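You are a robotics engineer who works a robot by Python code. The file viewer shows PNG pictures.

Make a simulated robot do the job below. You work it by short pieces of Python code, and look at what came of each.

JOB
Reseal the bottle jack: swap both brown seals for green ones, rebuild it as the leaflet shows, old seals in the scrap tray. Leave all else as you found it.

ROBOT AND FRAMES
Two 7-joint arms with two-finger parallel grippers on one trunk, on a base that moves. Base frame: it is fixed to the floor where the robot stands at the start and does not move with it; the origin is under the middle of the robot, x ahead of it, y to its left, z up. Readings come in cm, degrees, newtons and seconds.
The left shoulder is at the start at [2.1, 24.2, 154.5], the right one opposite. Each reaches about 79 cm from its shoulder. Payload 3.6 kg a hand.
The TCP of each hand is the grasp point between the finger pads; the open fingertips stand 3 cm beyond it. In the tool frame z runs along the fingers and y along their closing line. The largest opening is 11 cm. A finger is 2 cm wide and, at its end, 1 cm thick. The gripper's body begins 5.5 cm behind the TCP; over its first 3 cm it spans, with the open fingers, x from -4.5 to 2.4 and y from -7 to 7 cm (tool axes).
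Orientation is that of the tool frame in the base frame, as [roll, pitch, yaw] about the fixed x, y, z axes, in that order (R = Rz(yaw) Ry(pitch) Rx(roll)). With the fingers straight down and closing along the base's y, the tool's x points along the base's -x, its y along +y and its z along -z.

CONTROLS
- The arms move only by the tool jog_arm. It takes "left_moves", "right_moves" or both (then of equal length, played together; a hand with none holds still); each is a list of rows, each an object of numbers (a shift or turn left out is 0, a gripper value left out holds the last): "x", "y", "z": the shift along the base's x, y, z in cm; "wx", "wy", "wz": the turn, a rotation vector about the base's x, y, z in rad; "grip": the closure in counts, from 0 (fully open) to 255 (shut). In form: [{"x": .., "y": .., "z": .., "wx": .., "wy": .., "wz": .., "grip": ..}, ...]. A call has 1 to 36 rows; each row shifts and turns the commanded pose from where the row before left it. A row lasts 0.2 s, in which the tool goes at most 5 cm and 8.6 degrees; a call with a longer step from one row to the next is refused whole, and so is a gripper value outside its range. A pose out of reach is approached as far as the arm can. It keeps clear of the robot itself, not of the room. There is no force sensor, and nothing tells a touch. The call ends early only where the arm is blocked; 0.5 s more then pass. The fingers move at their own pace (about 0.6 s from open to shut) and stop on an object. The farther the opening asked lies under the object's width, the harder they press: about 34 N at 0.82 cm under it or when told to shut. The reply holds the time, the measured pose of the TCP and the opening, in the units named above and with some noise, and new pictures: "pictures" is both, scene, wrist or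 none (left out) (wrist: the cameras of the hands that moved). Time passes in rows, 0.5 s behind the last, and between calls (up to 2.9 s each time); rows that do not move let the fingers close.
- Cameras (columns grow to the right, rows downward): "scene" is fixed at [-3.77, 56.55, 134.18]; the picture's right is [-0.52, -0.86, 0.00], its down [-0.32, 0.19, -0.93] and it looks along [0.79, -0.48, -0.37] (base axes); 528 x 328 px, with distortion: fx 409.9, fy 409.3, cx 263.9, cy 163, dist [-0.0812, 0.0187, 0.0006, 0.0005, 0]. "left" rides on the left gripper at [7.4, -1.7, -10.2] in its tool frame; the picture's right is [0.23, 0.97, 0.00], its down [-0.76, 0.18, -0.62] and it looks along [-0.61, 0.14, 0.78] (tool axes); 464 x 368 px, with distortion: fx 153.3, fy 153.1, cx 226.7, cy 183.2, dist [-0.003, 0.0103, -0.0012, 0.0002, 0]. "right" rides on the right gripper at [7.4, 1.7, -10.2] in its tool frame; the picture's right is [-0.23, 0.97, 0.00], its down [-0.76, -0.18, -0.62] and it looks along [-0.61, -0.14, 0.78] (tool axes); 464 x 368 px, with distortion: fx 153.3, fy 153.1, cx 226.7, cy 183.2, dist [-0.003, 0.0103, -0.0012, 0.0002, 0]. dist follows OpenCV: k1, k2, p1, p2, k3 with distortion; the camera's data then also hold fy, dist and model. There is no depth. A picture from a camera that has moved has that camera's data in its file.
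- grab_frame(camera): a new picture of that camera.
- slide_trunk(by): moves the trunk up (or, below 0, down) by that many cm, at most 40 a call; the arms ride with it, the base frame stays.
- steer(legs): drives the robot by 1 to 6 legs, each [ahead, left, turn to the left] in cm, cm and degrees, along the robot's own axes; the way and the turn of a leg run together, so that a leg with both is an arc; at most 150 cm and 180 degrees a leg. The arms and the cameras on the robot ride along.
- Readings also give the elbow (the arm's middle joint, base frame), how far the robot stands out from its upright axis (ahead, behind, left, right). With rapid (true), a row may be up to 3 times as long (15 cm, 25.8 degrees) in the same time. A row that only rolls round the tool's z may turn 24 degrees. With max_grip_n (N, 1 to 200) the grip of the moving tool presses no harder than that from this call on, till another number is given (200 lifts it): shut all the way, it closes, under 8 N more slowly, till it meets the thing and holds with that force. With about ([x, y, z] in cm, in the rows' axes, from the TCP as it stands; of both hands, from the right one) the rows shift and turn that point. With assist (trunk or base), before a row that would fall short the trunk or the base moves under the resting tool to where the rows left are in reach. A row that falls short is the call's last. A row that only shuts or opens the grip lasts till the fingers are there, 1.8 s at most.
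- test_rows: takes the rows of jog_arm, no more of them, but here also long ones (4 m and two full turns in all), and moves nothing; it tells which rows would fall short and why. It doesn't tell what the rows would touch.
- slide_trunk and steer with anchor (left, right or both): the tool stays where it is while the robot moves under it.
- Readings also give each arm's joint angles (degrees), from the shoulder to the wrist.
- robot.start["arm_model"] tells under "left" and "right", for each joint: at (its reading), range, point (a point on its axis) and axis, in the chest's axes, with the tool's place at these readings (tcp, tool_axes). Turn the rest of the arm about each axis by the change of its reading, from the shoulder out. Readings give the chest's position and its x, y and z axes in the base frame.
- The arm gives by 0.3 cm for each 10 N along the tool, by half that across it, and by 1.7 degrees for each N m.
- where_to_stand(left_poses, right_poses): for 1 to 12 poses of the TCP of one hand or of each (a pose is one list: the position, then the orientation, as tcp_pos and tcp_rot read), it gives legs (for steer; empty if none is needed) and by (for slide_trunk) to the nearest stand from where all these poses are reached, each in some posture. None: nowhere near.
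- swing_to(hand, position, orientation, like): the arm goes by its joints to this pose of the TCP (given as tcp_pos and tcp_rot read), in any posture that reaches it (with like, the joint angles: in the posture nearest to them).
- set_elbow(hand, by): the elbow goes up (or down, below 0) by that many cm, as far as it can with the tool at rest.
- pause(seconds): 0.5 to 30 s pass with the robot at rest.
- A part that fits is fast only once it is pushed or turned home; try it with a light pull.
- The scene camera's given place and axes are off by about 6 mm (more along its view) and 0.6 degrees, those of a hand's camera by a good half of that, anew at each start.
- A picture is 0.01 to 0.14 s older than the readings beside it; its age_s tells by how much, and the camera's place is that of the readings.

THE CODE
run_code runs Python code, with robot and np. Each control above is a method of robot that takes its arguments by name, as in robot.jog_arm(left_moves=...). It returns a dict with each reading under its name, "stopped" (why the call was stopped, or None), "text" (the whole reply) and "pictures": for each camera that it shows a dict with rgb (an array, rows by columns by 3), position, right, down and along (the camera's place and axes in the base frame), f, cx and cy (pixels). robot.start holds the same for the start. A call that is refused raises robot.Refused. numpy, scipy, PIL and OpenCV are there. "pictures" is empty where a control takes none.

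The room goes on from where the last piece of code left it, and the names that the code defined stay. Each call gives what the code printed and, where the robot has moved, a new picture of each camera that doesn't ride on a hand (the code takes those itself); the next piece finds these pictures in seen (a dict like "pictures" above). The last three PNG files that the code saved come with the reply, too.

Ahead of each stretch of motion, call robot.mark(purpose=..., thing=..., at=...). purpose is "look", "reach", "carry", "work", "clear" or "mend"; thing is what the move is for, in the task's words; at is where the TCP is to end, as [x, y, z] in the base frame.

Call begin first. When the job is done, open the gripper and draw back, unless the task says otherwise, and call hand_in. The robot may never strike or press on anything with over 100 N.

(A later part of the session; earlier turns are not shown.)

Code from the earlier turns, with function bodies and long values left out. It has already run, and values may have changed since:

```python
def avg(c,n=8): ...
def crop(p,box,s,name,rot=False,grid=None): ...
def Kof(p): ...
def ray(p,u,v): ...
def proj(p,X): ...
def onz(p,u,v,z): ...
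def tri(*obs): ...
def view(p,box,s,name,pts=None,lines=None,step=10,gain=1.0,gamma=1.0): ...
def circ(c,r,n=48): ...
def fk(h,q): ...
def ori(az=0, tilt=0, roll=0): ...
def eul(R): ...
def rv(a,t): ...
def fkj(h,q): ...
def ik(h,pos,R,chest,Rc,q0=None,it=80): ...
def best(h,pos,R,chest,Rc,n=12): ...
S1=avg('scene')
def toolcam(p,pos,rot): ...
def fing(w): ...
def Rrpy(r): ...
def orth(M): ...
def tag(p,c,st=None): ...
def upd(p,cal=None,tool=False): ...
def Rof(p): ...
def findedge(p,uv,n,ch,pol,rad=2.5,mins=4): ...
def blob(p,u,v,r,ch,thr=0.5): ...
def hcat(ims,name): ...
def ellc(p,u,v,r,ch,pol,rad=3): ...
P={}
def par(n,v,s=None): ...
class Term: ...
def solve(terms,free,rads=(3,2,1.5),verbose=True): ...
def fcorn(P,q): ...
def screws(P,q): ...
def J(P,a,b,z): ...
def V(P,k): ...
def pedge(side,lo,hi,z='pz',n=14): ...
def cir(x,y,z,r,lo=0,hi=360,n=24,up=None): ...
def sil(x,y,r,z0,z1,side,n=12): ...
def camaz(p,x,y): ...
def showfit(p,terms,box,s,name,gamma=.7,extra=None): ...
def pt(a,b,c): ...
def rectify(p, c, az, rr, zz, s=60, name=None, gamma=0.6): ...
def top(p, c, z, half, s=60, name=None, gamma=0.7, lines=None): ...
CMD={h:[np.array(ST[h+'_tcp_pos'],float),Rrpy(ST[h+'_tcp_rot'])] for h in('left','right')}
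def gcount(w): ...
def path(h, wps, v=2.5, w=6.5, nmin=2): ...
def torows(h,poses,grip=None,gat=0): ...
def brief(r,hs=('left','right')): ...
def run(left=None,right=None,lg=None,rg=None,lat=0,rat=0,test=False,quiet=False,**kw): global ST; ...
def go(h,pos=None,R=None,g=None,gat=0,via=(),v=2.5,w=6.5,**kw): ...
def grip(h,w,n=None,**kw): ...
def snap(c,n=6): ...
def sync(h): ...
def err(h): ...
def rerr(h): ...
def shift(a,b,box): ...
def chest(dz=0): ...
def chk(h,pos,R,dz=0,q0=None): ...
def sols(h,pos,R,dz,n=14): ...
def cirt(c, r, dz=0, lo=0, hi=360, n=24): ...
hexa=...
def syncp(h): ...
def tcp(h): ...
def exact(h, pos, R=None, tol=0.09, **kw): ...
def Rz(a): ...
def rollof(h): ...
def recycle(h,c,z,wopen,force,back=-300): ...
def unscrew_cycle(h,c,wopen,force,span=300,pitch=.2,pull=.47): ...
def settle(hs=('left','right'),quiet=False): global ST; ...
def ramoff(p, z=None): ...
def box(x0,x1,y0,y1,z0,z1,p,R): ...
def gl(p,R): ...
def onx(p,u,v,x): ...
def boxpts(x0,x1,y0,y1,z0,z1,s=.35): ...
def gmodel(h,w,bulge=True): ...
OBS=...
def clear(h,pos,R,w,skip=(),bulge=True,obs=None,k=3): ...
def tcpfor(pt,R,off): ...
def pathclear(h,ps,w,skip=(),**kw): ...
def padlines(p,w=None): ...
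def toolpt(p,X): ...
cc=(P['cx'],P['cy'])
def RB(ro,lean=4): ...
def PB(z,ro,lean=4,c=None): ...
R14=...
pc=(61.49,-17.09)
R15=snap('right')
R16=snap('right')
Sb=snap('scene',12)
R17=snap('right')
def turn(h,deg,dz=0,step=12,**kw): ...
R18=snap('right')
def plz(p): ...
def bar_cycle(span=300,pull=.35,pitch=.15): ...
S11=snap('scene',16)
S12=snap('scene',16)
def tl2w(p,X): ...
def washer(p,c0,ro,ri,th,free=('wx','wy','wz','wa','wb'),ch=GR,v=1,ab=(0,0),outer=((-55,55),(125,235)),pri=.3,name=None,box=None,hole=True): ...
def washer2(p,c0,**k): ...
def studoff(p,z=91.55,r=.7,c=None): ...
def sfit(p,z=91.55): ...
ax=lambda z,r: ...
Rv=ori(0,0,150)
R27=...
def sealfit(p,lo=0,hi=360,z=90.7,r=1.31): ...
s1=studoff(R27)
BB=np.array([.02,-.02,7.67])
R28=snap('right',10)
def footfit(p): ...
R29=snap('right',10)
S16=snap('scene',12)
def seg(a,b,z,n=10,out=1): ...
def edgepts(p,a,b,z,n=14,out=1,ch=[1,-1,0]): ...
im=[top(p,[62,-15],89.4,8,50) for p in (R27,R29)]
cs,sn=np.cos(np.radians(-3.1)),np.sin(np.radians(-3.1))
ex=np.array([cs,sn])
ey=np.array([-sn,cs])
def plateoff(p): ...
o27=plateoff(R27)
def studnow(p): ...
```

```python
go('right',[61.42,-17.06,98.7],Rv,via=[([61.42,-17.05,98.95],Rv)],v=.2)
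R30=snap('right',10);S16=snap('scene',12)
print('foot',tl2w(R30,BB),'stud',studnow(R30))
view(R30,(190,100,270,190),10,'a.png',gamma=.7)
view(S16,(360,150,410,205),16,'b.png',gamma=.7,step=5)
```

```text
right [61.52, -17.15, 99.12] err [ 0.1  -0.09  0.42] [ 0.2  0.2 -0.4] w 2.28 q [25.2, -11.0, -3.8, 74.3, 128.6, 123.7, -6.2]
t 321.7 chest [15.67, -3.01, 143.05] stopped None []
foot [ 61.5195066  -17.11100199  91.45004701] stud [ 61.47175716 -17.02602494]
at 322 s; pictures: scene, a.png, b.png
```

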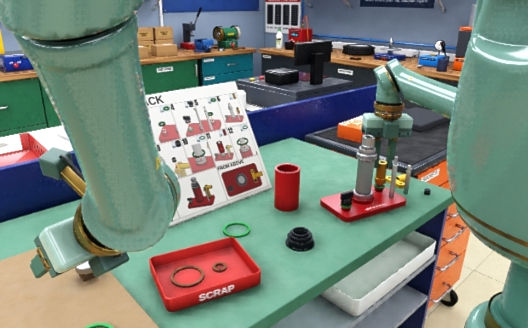

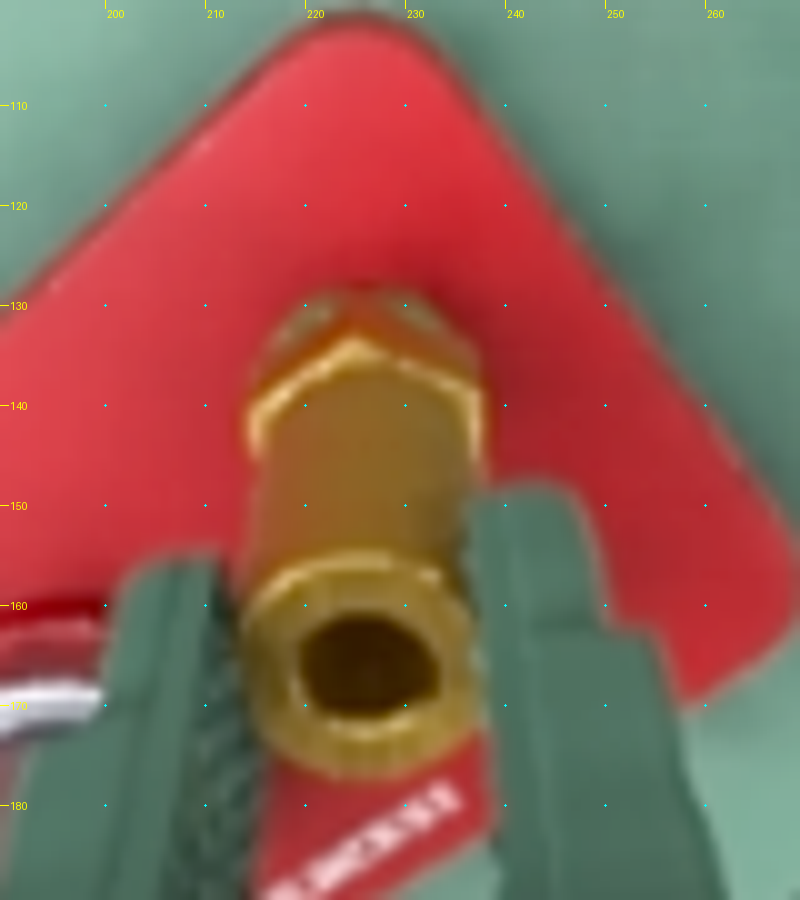

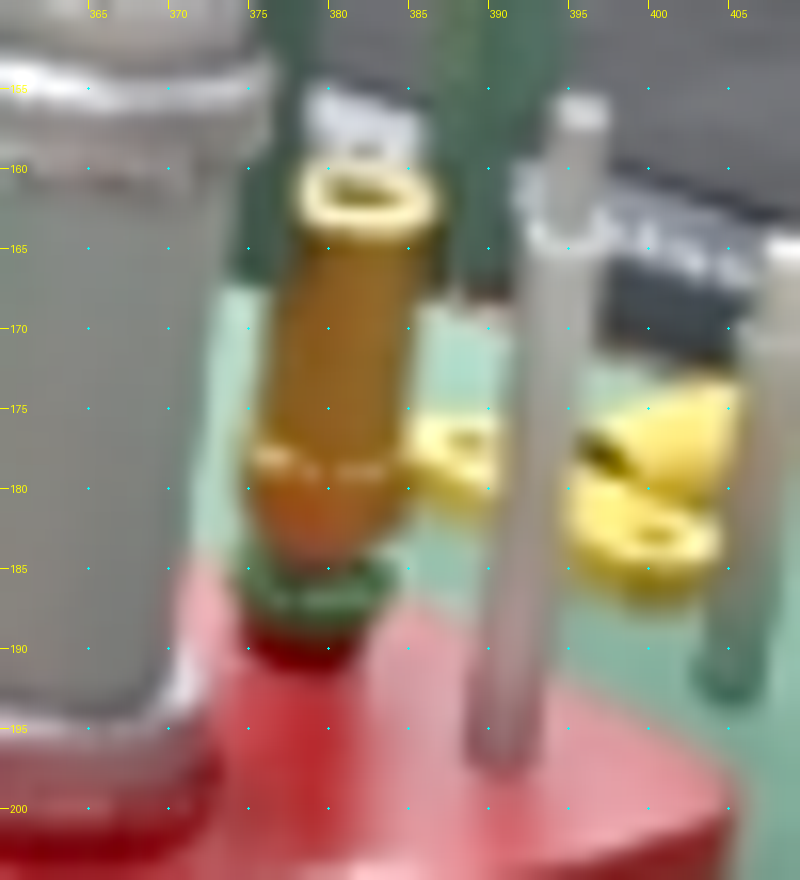

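```python
c0=np.array([61.44,-17.05])
ps=[(np.array([*c0,98.66-.04*k/10]),ori(0,0,150-100*t)) for k,t in enumerate(np.cumsum([.5]+[1]*8+[.5])/9)]
run(right=ps)
z1=tcp('right')[2]
R31=snap('right',10)
go('right',[*c0,99.35],None,v=.4)
print(z1,tcp('right'))
R32=snap('right',10);S17=snap('scene',12)
hcat([view(p,(190,100,270,190),8,None,gamma=.7) for p in (R31,R32)],'a.png')
view(S17,(360,150,410,205),16,'b.png',gamma=.7,step=5)
```

```text
right [61.62, -17.23, 98.8] err [ 0.18 -0.18  0.18] [-0.1 -0.1 -0.6] w 2.27 q [25.0, -11.3, -3.7, 74.1, 128.5, 122.8, 94.6]
t 324.1 chest [15.7, -3.02, 142.89] stopped None []
right [61.62, -17.23, 98.81] err [ 0.18 -0.18 -0.54] [-0.1 -0.1 -0.6] w 2.29 q [24.7, -11.4, -3.7, 74.7, 128.2, 123.2, 94.3]
t 324.9 chest [15.92, -3.01, 142.86] stopped None []
98.8 [ 61.62 -17.23  98.81]
at 325 s; pictures: scene, a.png, b.png
```

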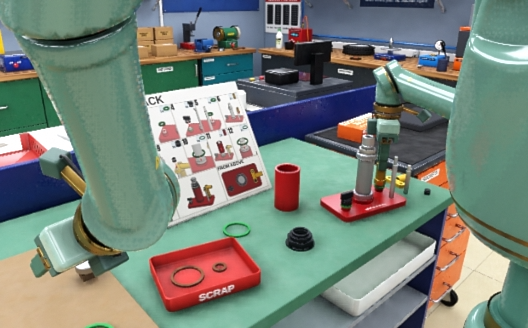

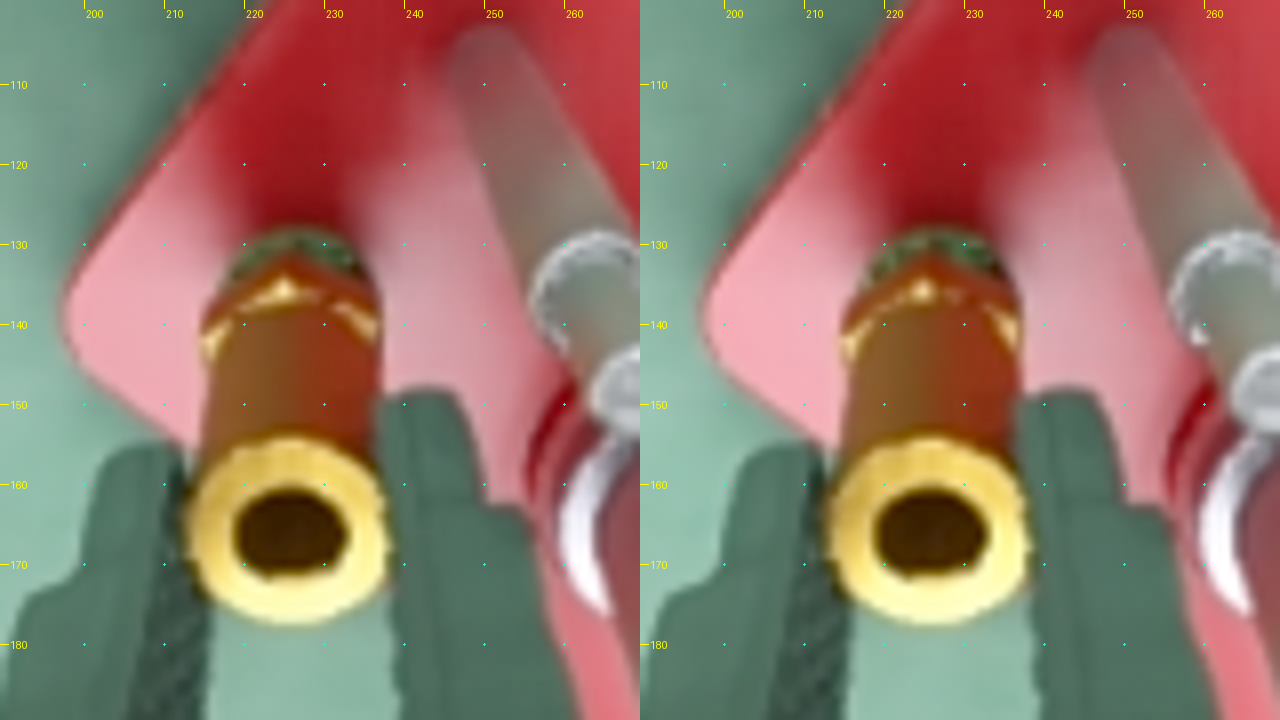

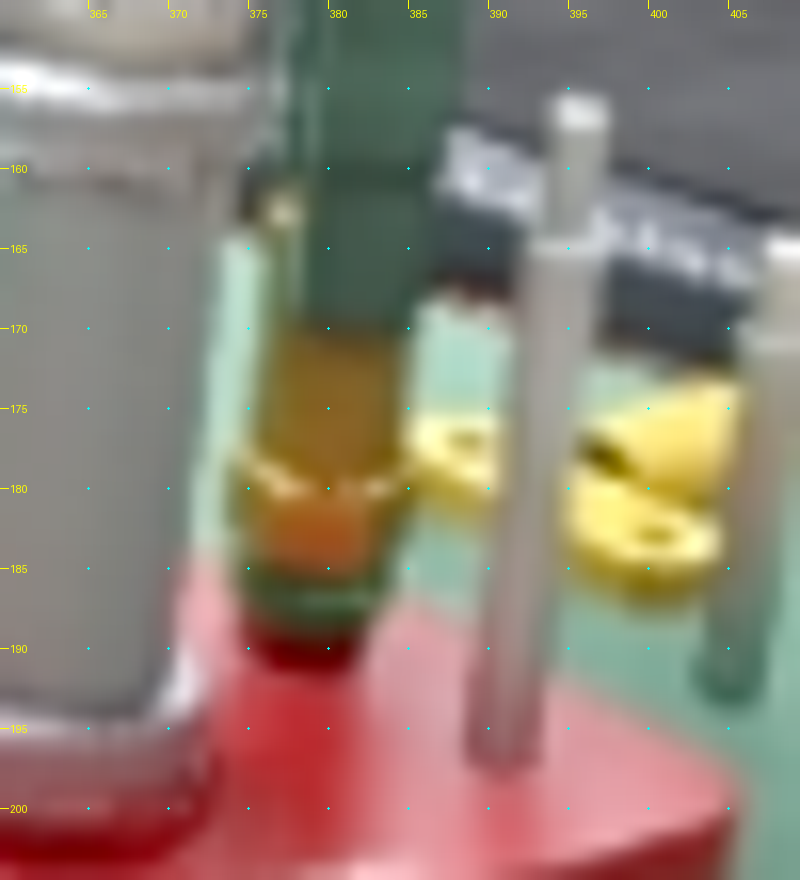

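```python
def eased(a,b,step):
    n=int(np.ceil(abs(b-a)/step))+1;wt=np.ones(n);wt[0]=wt[-1]=.5;return np.cumsum(wt)/wt.sum()
BST=dict(ro=50.,lean=0.,z=96.45,tot=100.)
def bar_back(to,z,test=False):
    ro0,l0,z0=BST['ro'],BST['lean'],BST['z'];ps=[]
    for t in eased(ro0,to,21 if l0==4 else 7.5*2.4):
        ro=ro0+t*(to-ro0);k=min(1,(ro-ro0)/90);l=l0+(4-l0)*k
        ps.append((PB(z0+(z-z0)*k,ro,l),RB(ro,l)))
    return ps
def bar_fwd(a,b,z,pitch=.15,step=15):
    return [(PB(z-pitch*(a-b)*t/360,a+t*(b-a)),RB(a+t*(b-a))) for t in eased(a,b,step)]
# first wind-back: lean in with small turns, then roll only
p1=[(PB(96.45-.3*k/8,50+8*k,4*k/8),RB(50+8*k,4*k/8)) for k in range(1,9)]
p2=[(PB(96.15,114+t*194),RB(114+t*194)) for t in eased(114,308,21)]
f1=bar_fwd(308,-22,96.15)
print(pathclear('right',p1+p2,3.3),pathclear('right',f1,2.3),pathclear('right',bar_fwd(308,-22,95.7),3.3))
run(right=p1+p2,test=True)
t=robot.test_rows(right_moves=(torows('right',p1+p2+f1,None,0))[:36])['text'];print(t)
for ro in (308,-22):print(chk('right',PB(95.7,ro),RB(ro),q0=[25,-11,-4,74,128,123,144-ro]))
```

```text
[((0.6, 'fing', 'post'), 6), ((0.66, 'fing', 'post'), 14), ((0.67, 'fing', 'post'), 1)] [((0.66, 'rail', 'ram'), 6), ((0.66, 'rail', 'ram'), 9), ((0.66, 'rail', 'ram'), 18)] [((0.54, 'fing', 'post'), 1), ((0.54, 'fing', 'post'), 13), ((0.59, 'fing', 'post'), 4)]
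19 rows: every row is in reach
every row is in reach
(array([  25.1,  -11.2,   -0.9,   72.9,  132.4,  121.3, -165.1]), 0.0, array([ 33., -21., 116.]))
(array([ 25.1, -11.2,  -0.9,  73. , 132.4, 121.3, 164.9]), 0.0, array([ 33., -21., 116.]))
at 325 s; pictures: scene
```

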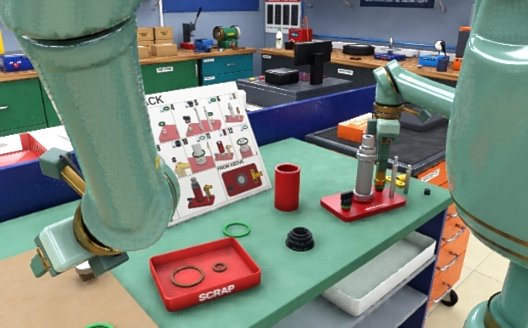

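```python
robot.mark(purpose='work',thing='brass pump barrel',at=PB(95.9,0).round(1).tolist())
go('right',[61.5,-17.12,98.75],None,v=.6,quiet=True)
grip('right',3.3,quiet=True)
run(right=p1+p2)
BP=[]
def bar_stroke(z,a=308,b=-22,force=34,step=15):
    grip('right',0,force,quiet=True);z0=tcp('right')[2]
    pa=snap('right',4)
    run(right=bar_fwd(a,b,z,step=step));BST['tot']+=a-b
    pb=snap('right',4);BP.append((pa,pb));print('z0',z0,'tot',BST['tot'])
    return pa,pb
def bar_rewind(z,a=-22,b=308):
    grip('right',3.3,quiet=True)
    run(right=[(PB(z,a+t*(b-a)),RB(a+t*(b-a))) for t in eased(a,b,22)],quiet=True)
bar_stroke(96.12)
bar_rewind(96.0)
bar_stroke(95.98)
hcat([view(p,(200,115,255,185),7,None,gamma=.7) for pr in BP for p in pr],'a.png')
```

```text
right [61.59, -17.3, 98.75] err [ 0.06 -0.05  0.26] [-0.1  0.2 -0.1] w 3.27 q [27.2, -0.1, -16.6, 73.5, 149.3, 122.1, -153.3]
t 330.6 chest [15.71, -2.97, 142.97] stopped None []
right [61.47, -17.2, 98.64] err [-0.06  0.05  0.31] [-0.8  0.1 -0.3] w 2.32 q [25.3, -10.9, -1.7, 73.1, 131.7, 122.2, 165.3]
t 336.1 chest [15.79, -2.97, 143.06] stopped None []
z0 98.71 tot 430.0
right [61.6, -17.28, 98.21] err [ 0.07 -0.03  0.02] [-0.8  0.2 -0.2] w 2.5 q [25.4, -11.1, -1.3, 72.6, 131.7, 121.9, 165.2]
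t 345.9 chest [15.82, -2.96, 143.02] stopped None []
z0 98.4 tot 760.0
at 346 s; pictures: scene, a.png
```

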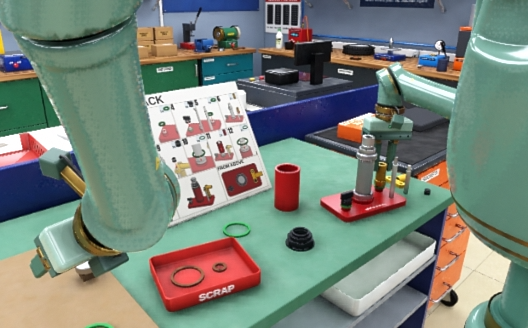

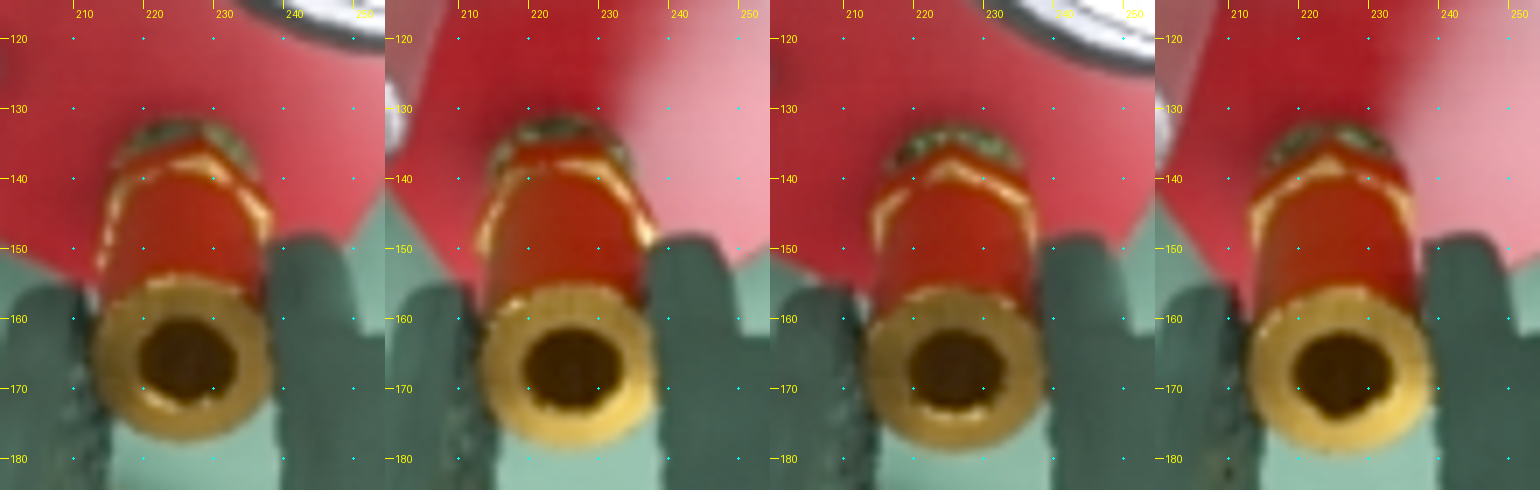

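```python
bar_rewind(95.95)
bar_stroke(95.93)
bar_rewind(95.85)
grip('right',0,34,quiet=True)
seq=[snap('right',4)]
for a,b in ((308,88),(88,-22)):
    run(right=bar_fwd(a,b,95.83-.15*(308-a)/360,step=15 if a>100 else 12));BST['tot']+=a-b;seq.append(snap('right',4))
print(BST)
hcat([view(p,(200,115,255,185),5,None,gamma=.7) for p in list(BP[-1])+seq],'a.png')
S18=snap('scene',12)
hcat([view(p,(365,155,400,200),16,None,gamma=.7,step=5) for p in (S18,S11)],'b.png')
```

```text
right [61.41, -17.28, 98.16] err [-0.12 -0.03  0.02] [-0.9  0.1 -0. ] w 2.32 q [25.3, -11.7, -0.6, 72.7, 130.8, 121.7, 164.6]
t 355.6 chest [15.81, -2.93, 142.89] stopped None []
z0 98.44 tot 1090.0
right [61.38, -17.29, 98.02] err [-0.15 -0.04 -0.06] [ 0.2 -0.7 -0.1] w 2.42 q [24.7, -11.6, 0.0, 73.2, 132.5, 120.1, 54.9]
t 364.0 chest [15.68, -2.99, 142.93] stopped None []
right [61.42, -17.26, 97.93] err [-0.11 -0.01 -0.11] [-0.8  0.2 -0. ] w 2.48 q [25.5, -10.6, -2.1, 72.2, 132.7, 121.5, 165.8]
t 366.6 chest [15.78, -3.06, 142.94] stopped None []
{'ro': 50.0, 'lean': 0.0, 'z': 96.45, 'tot': 1420.0}
at 367 s; pictures: scene, a.png, b.png
```

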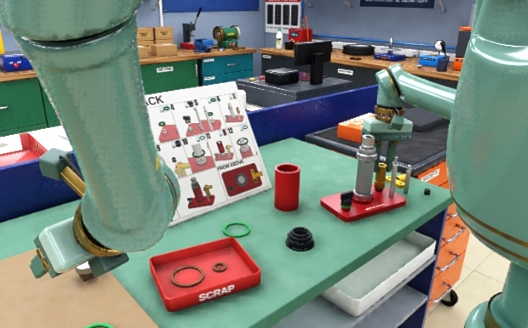

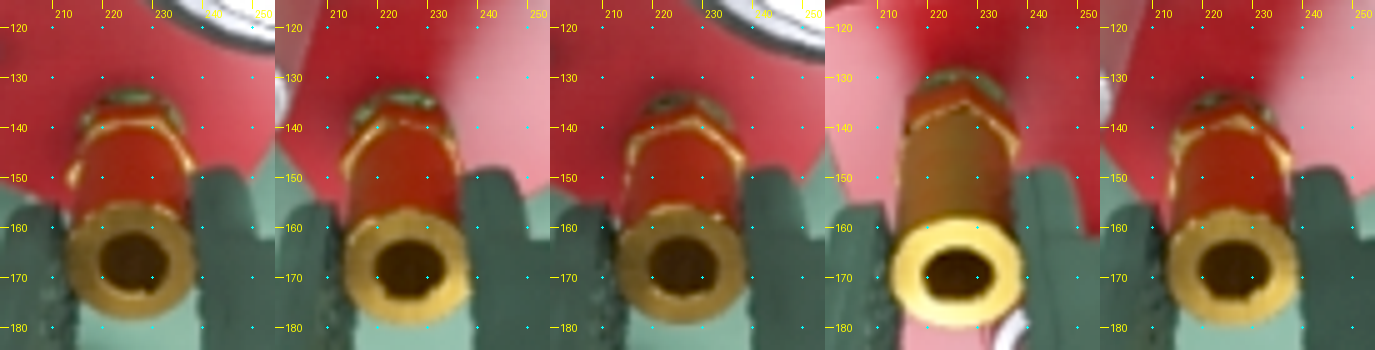

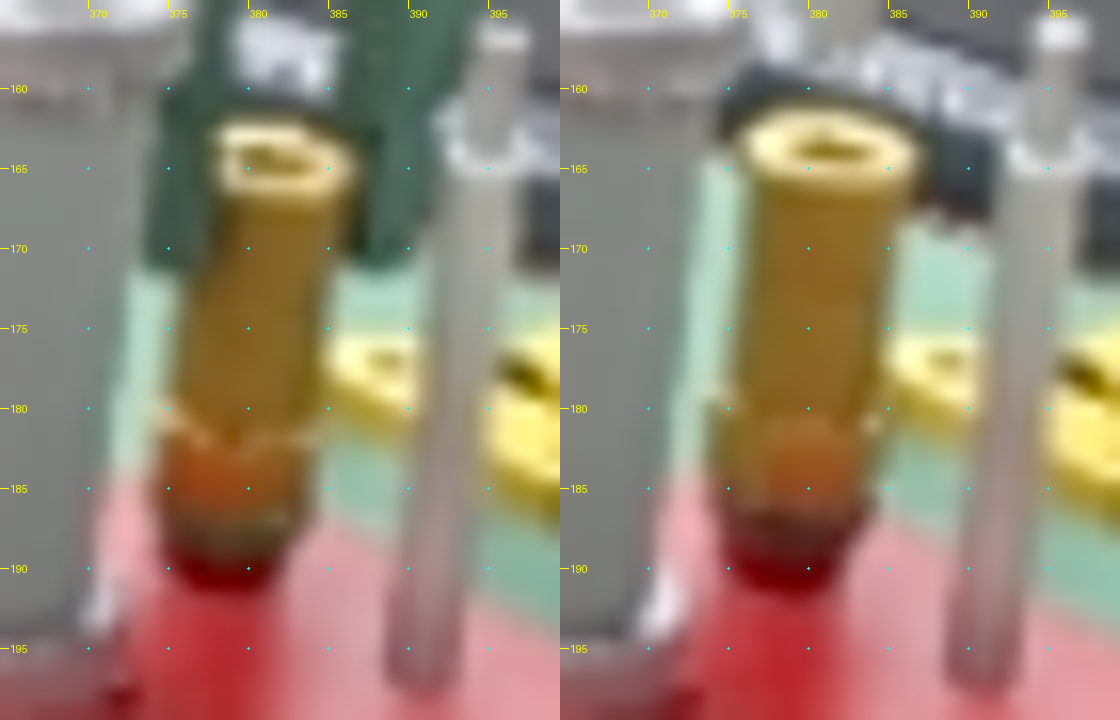

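```python
S18=snap('scene',24)
hcat([rectify(p,pc,camaz(S1,*pc),(-2.5,2.5),(88.5,98.5),60) for p in (Sb,S11,S12,S16,S17,S18)],'a.png')
for n in ('R17','R18','R19','R20','R21','R22'):
    p=globals()[n];print(n,p['tp'],np.degrees(np.arctan2(-p['tR'][1,0],-p['tR'][0,0])).round(1))
```

```text
R17 [ 61.3  -17.22  98.12] -12.0
R18 [ 61.29 -17.23  98.15] 17.8
R19 [ 61.51 -17.29  98.48] -71.8
R20 [ 61.36 -17.05  99.97] -92.9
R21 [ 61.36 -17.04 100.01] -92.9
R22 [ 61.48 -17.03 106.76] -92.9
at 367 s; pictures: a.png
```

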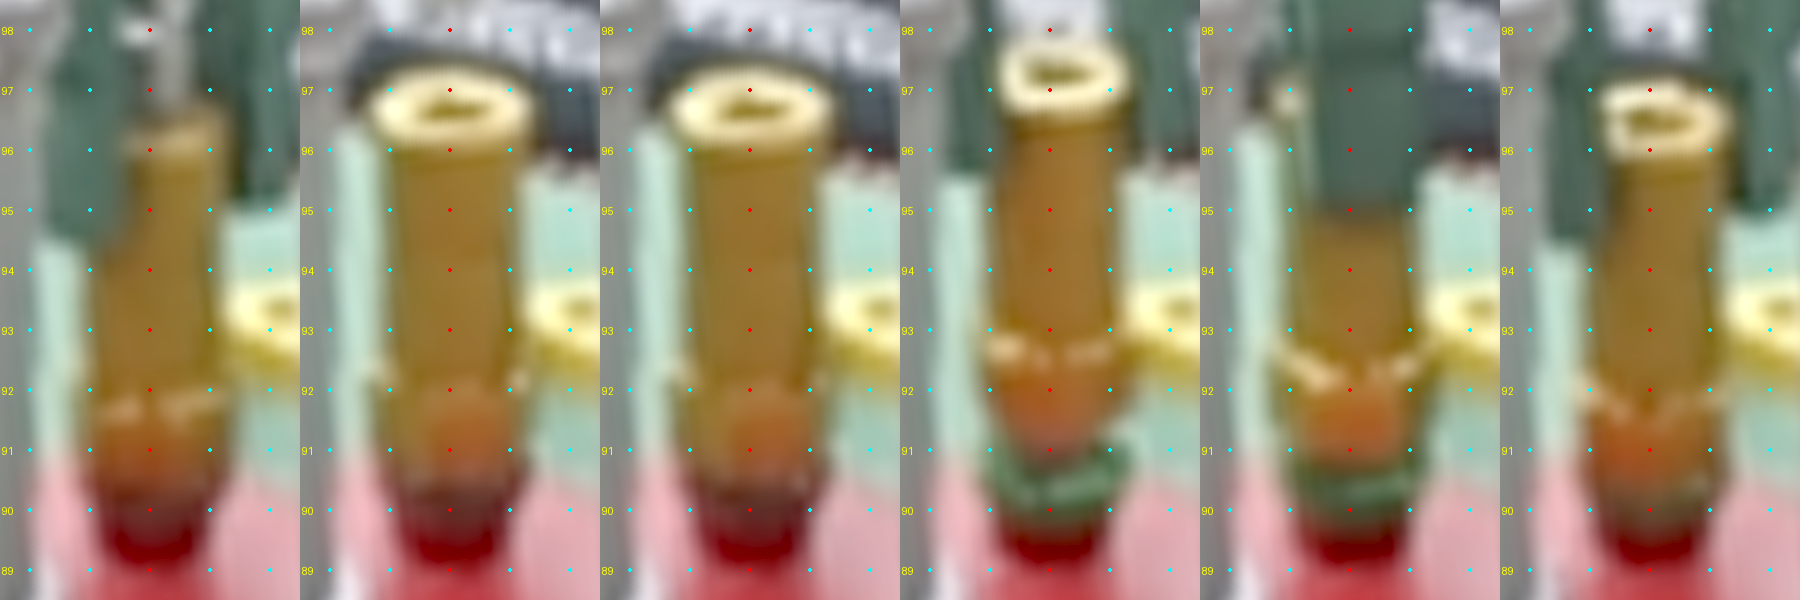

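```python
bar_rewind(95.8,-22,128)
grip('right',0,34,quiet=True)
seq=[snap('right',5)]
run(right=bar_fwd(128,38,95.78,step=10));BST['tot']+=90;seq.append(snap('right',5))
hcat([view(p,(200,115,255,185),9,None,gamma=.7) for p in seq],'a.png')
```

```text
right [61.57, -17.22, 98.16] err [0.04 0.03 0.07] [-0.5 -0.9  0.3] w 2.47 q [24.8, -11.4, -0.9, 73.1, 132.5, 120.1, 105.2]
t 372.2 chest [15.77, -3.01, 143.02] stopped None []
at 372 s; pictures: scene, a.png
```

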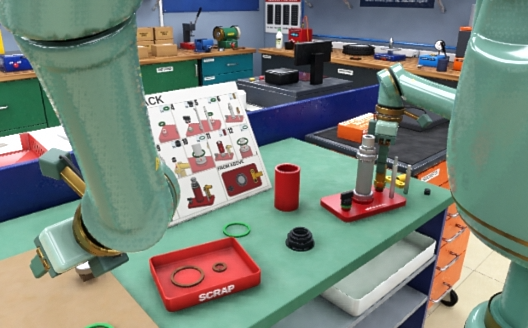

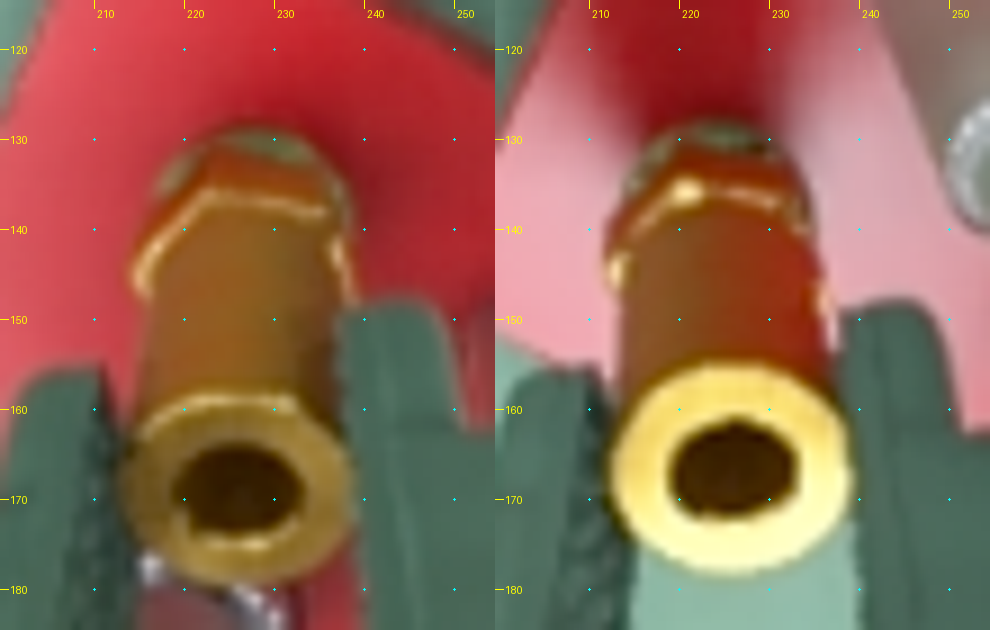

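```python
run(right=bar_fwd(38,8,95.75,step=8));BST['tot']+=30;seq.append(snap('right',5))
hcat([view(p,(200,115,255,185),9,None,gamma=.7) for p in seq],'a.png')
def hexview(p,z=91.75): return top(p,pc,z,2.5,70,lines=[hexa(pc,z,2.6,-3.1)])
hcat([hexview(p) for p in seq]+[hexview(p) for p in (R14,R15,R16)],'b.png')
print([ (n,globals()[n]['tp']) for n in ('R14','R15','R16')])
```

```text
right [61.49, -17.36, 98.26] err [-0.04 -0.11  0.18] [-0.7 -0.4  0.6] w 2.47 q [25.1, -11.3, -1.2, 72.7, 132.1, 120.6, 134.9]
t 373.8 chest [15.74, -3.05, 143.01] stopped None []
[('R14', array([ 61.57, -17.32, 101.69])), ('R15', array([ 61.48, -17.2 ,  98.03])), ('R16', array([ 61.29, -17.23,  98.11]))]
at 374 s; pictures: scene, a.png
```

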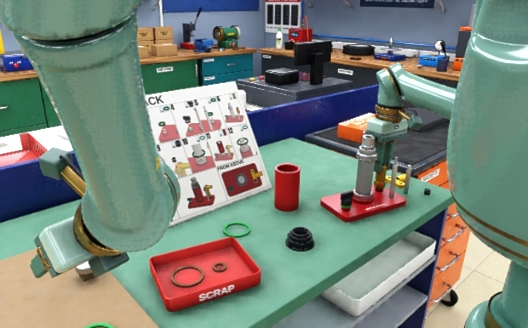

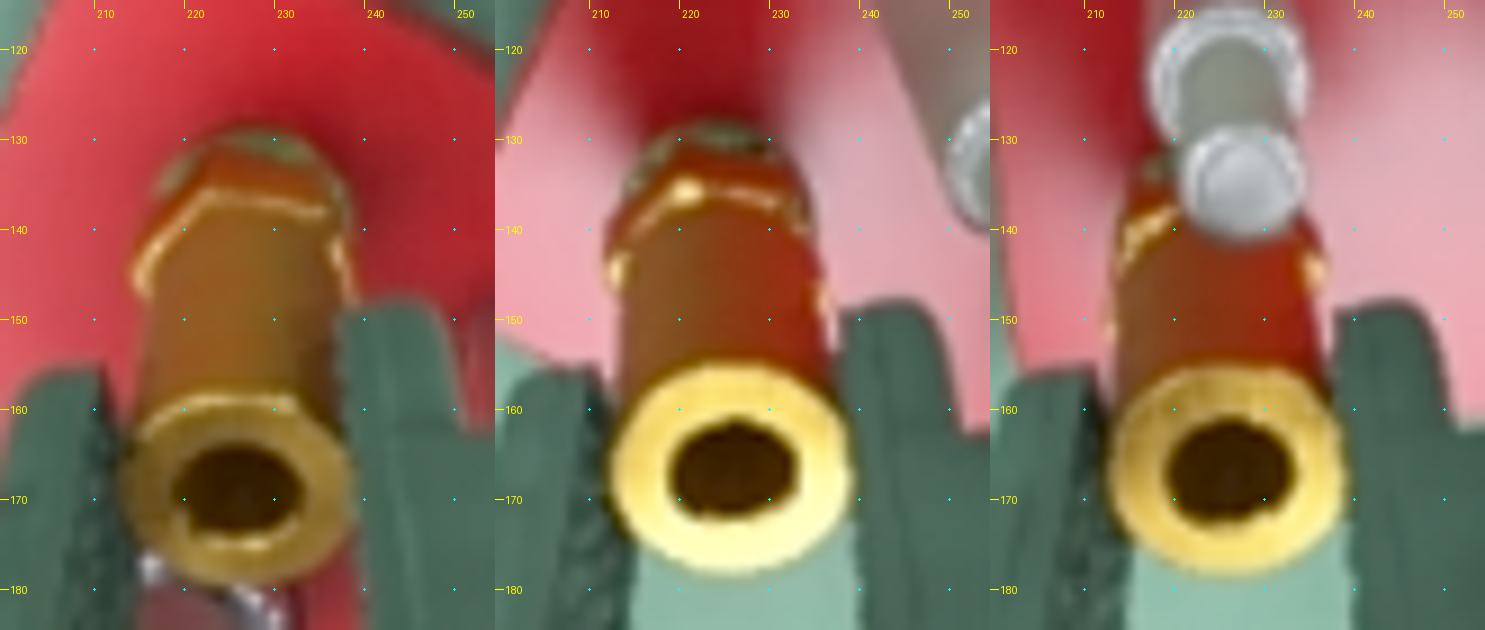

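```python
def hexview(p,z=91.8): return top(p,pc,z,2.4,80,lines=[hexa(pc,z,2.6,-3.1)])
hcat([hexview(p) for p in seq],'a.png');hcat([hexview(p) for p in (R14,R15,R16)],'c.png')
```

```text
at 374 s; pictures: a.png, c.png
```

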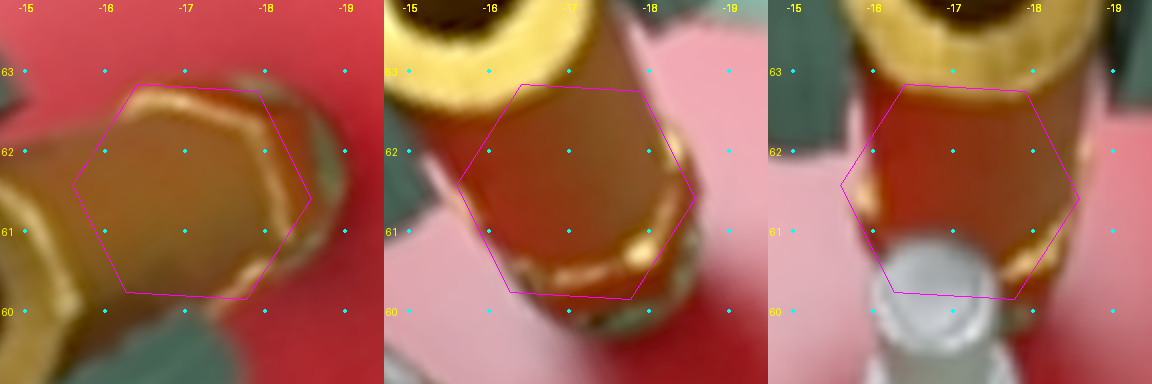

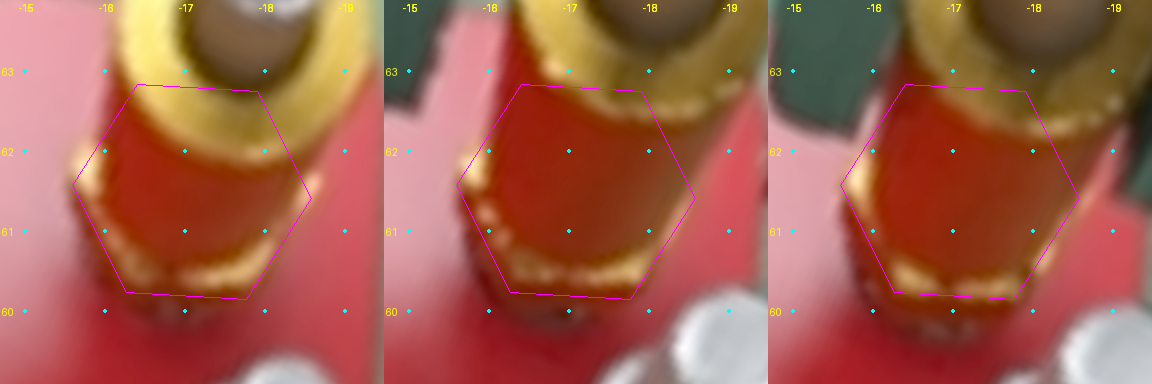

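```python
for n in ('R15','R16','R17','R18'):
    p=globals()[n];print(n,p['tp'],np.degrees(np.arctan2(-p['tR'][1,0],-p['tR'][0,0])).round(1))
run(right=bar_fwd(8,-20,95.8,step=5));BST['tot']+=28;seq.append(snap('right',10))
hcat([hexview(p) for p in (seq[-1],R16,R17,R18)],'c.png')
hcat([view(p,(200,115,255,185),7,None,gamma=.7) for p in (seq[-1],R16,R17,R18)],'a.png')
```

```text
R15 [ 61.48 -17.2   98.03] -11.8
R16 [ 61.29 -17.23  98.11] -12.0
R17 [ 61.3  -17.22  98.12] -12.0
R18 [ 61.29 -17.23  98.15] 17.8
right [61.48, -17.39, 98.29] err [-0.05 -0.14  0.16] [-1.   0.1  0.1] w 2.35 q [25.4, -11.1, -1.3, 72.3, 131.7, 121.3, 163.2]
t 375.5 chest [15.75, -3.01, 143.0] stopped None []
at 375 s; pictures: scene, c.png, a.png
```

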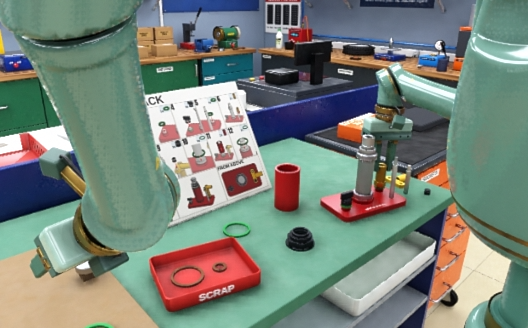

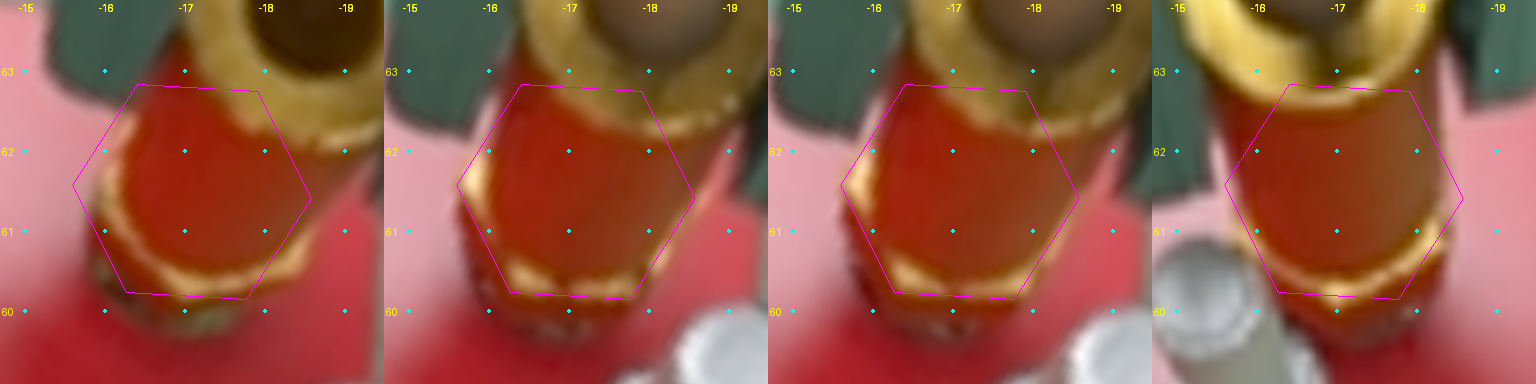

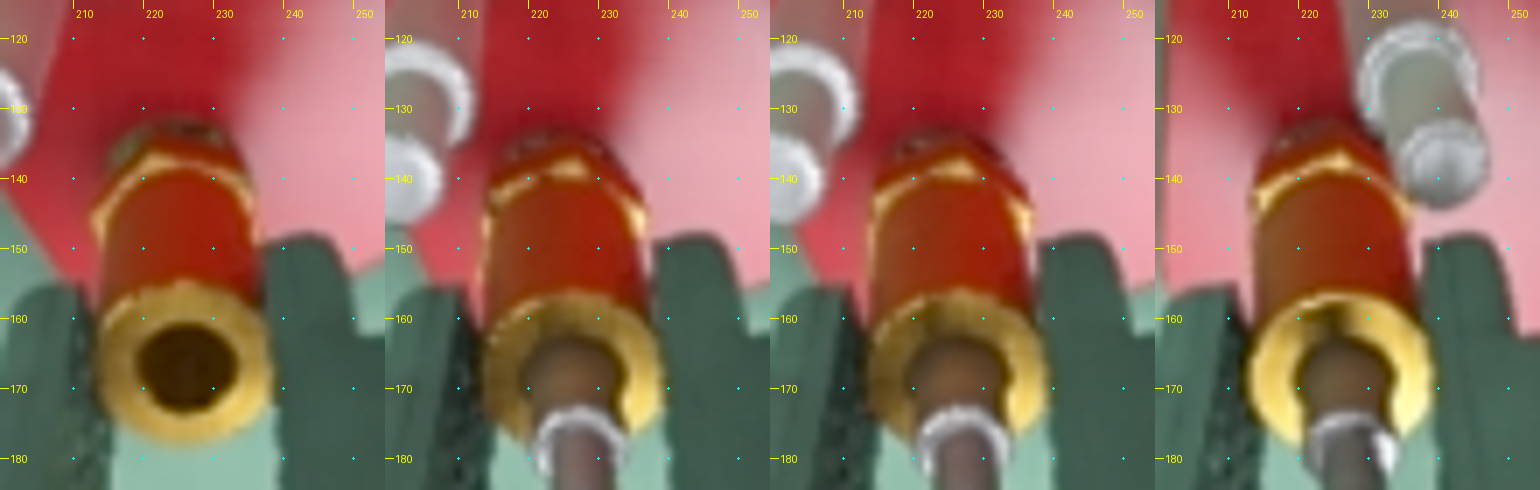

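```python
OBS['barrel']=(pc[0],pc[1],1.22,90.7,96.45)
robot.mark(purpose='reach',thing='plunger',at=[58.95,-24.55,96.2])
grip('right',3.3,quiet=True)
R87=ori(0,0,86.9)
p1=path('right',[([61.5,-17.4,101.0],ori(0,0,-20))],v=2)
sv=list(CMD['right']);CMD['right']=list(p1[-1])
p2=path('right',[([58.95,-24.55,99.8],R87)],v=2.5,w=8.2);CMD['right']=sv
ps=p1+p2;print(len(ps),pathclear('right',ps,3.3))
t=run(right=ps,test=True)
if 'every row' in t:
    run(right=ps);settle(('right',))
    R33=snap('right',10);S19=snap('scene',12)
    view(R33,(130,70,330,220),5,'a.png',gamma=.7,lines=[circ([58.95,-24.55,95.6],.35),circ([58.95,-24.55,94.15],.55),circ([58.95,-24.55,87.9],.55),circ([*pc,96.45],.635),circ([*cc,100.15],.35)])
    view(S19,(350,140,440,210),10,'b.png',gamma=.7)
```

```text
18 [((0.36, 'fing', 'barrel'), 0), ((0.76, 'rail', 'ram'), 1), ((0.98, 'rail', 'ram'), 3)]
18 rows: every row is in reach
right [58.91, -24.82, 99.78] err [-0.04 -0.27 -0.02] [0.2 0.1 0.2] w 3.27 q [20.6, 6.7, -12.3, 86.2, 143.3, 130.9, 57.4]
t 380.0 chest [15.88, -3.03, 142.89] stopped None []
right [58.91, -24.82, 99.78] err [-0.04 -0.27 -0.02] [0.1 0.1 0.1] w 3.27 q [20.6, 6.7, -12.4, 86.2, 143.2, 130.9, 57.6]
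t 380.5 chest [15.88, -3.03, 142.89] stopped None []
at 381 s; pictures: scene, a.png, b.png
```

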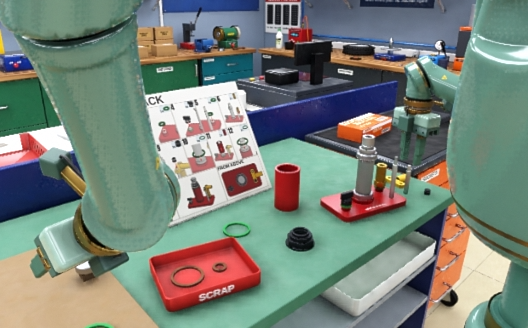

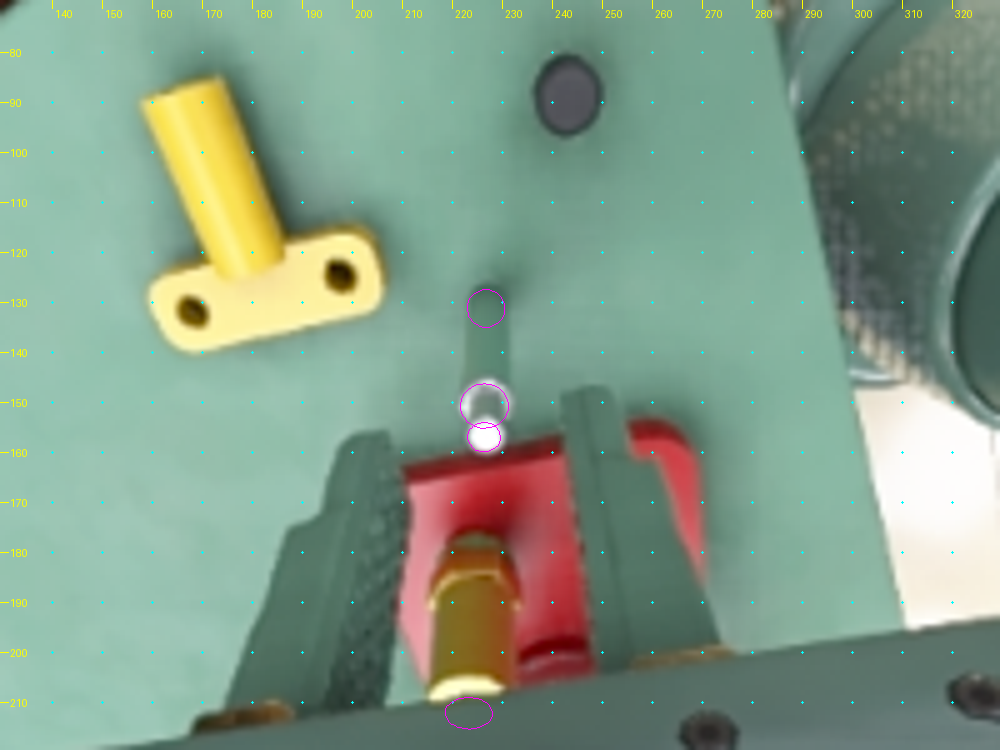

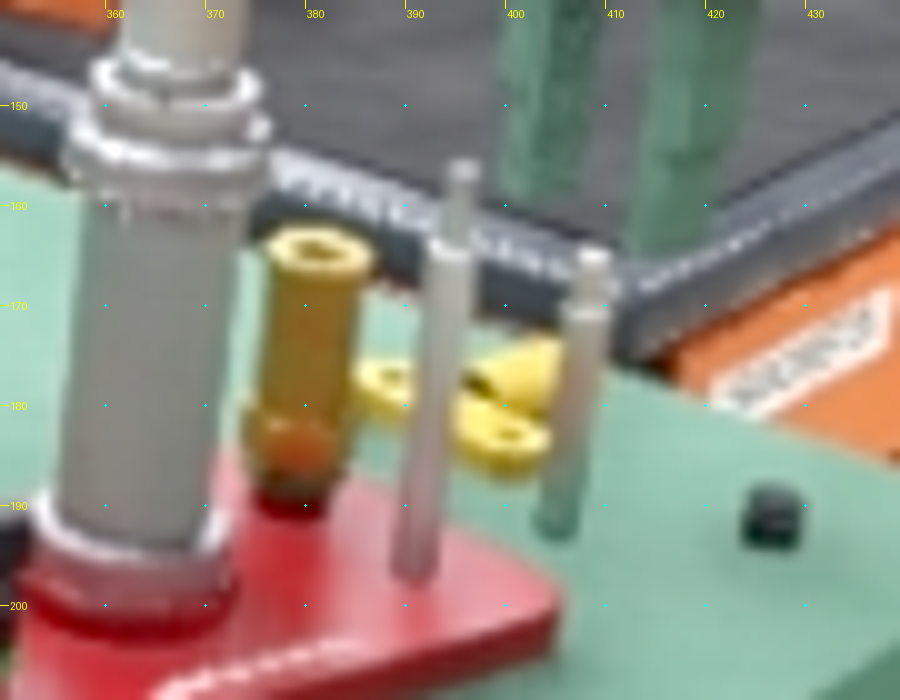

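```python
pl=studoff(R33,95.6,.35,c=[58.95,-24.55]);print(pl)
go('right',[pl[0]+.02,pl[1]+.08,96.2],R87,v=1.5)
R34=snap('right',8);pl2=studoff(R34,95.6,.35,c=pl);print(pl2,toolpt(R34,[*pl2,95.6]))
view(R34,(180,120,280,210),8,'a.png',gamma=.7,lines=[circ([*pl2,95.6],.35),circ([*pl2,94.15],.55),circ([*pl2,87.9],.55)])
```

```text
[ 58.89074885 -24.57728056]
right [58.92, -24.62, 96.1] err [ 0.01 -0.12 -0.1 ] [0.1 0.1 0. ] w 3.27 q [19.2, 2.7, -8.3, 79.8, 144.0, 120.6, 59.5]
t 381.8 chest [15.88, -3.03, 142.89] stopped None []
[ 58.95329264 -24.50937451] [-0.1113912  -0.02813439  0.50014683]
at 382 s; pictures: scene, a.png
```

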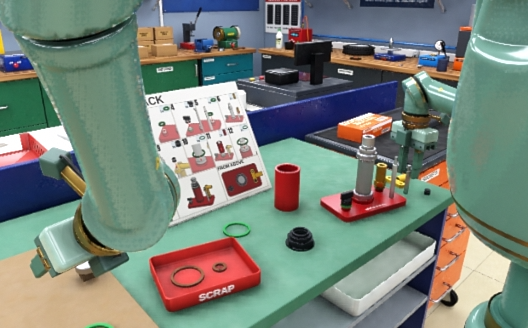

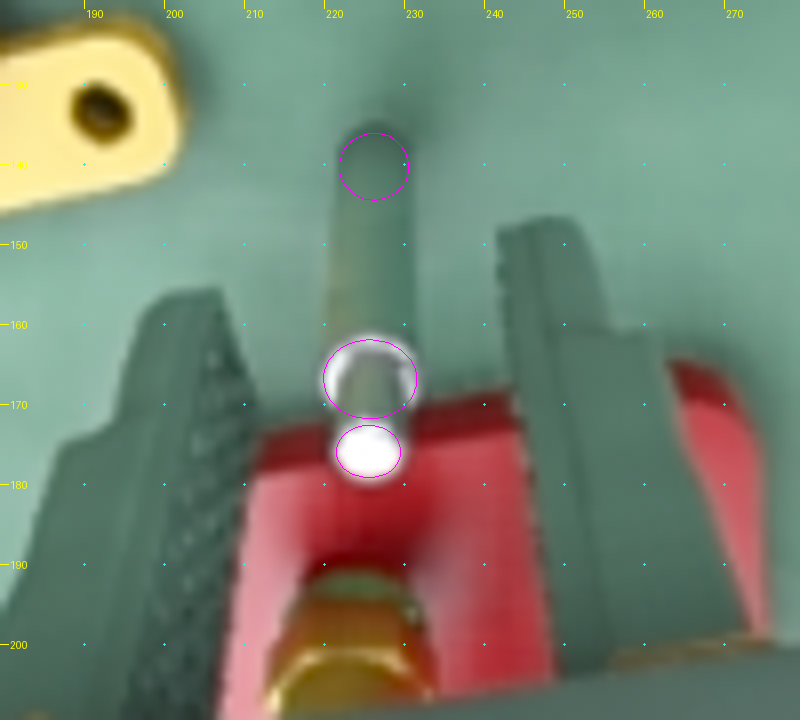

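```python
grip('right',0,25)
R35=snap('right',8)
OBS.pop('rod',None)
robot.mark(purpose='carry',thing='plunger',at=[61.45,-17.1,100.0])
go('right',[61.45,-17.0,106.6],R87,via=[([58.95,-24.4,101],R87),([59.6,-22.5,106.0],R87)],v=2.4)
settle(('right',))
R36=snap('right',12);S20=snap('scene',12)
hcat([view(p,(200,115,255,190),10,None,gamma=.7) for p in (R35,R36)],'a.png')
view(S20,(360,130,410,200),12,'b.png',gamma=.7,lines=[circ([*pc,96.45],.635),np.array([[*pc,96],[*pc,106]])])
```

```text
right [58.96, -24.65, 96.1] err [ 0.05 -0.15 -0.1 ] [0.1 0.1 0. ] w 1.07 q [19.3, 2.7, -8.3, 79.6, 144.0, 120.6, 59.4]
t 382.9 chest [15.88, -3.04, 142.89] stopped None []
right [61.61, -17.21, 106.71] err [ 0.16 -0.21  0.11] [0.  0.1 0. ] w 1.07 q [31.8, 3.4, -23.1, 84.9, 136.7, 146.4, 58.7]
t 385.1 chest [15.89, -3.01, 142.92] stopped None []
right [61.6, -17.23, 106.71] err [ 0.15 -0.23  0.11] [0.1 0.1 0. ] w 1.07 q [31.7, 3.4, -23.1, 84.9, 136.7, 146.4, 58.6]
t 385.6 chest [15.89, -3.02, 142.92] stopped None []
at 386 s; pictures: scene, a.png, b.png
```

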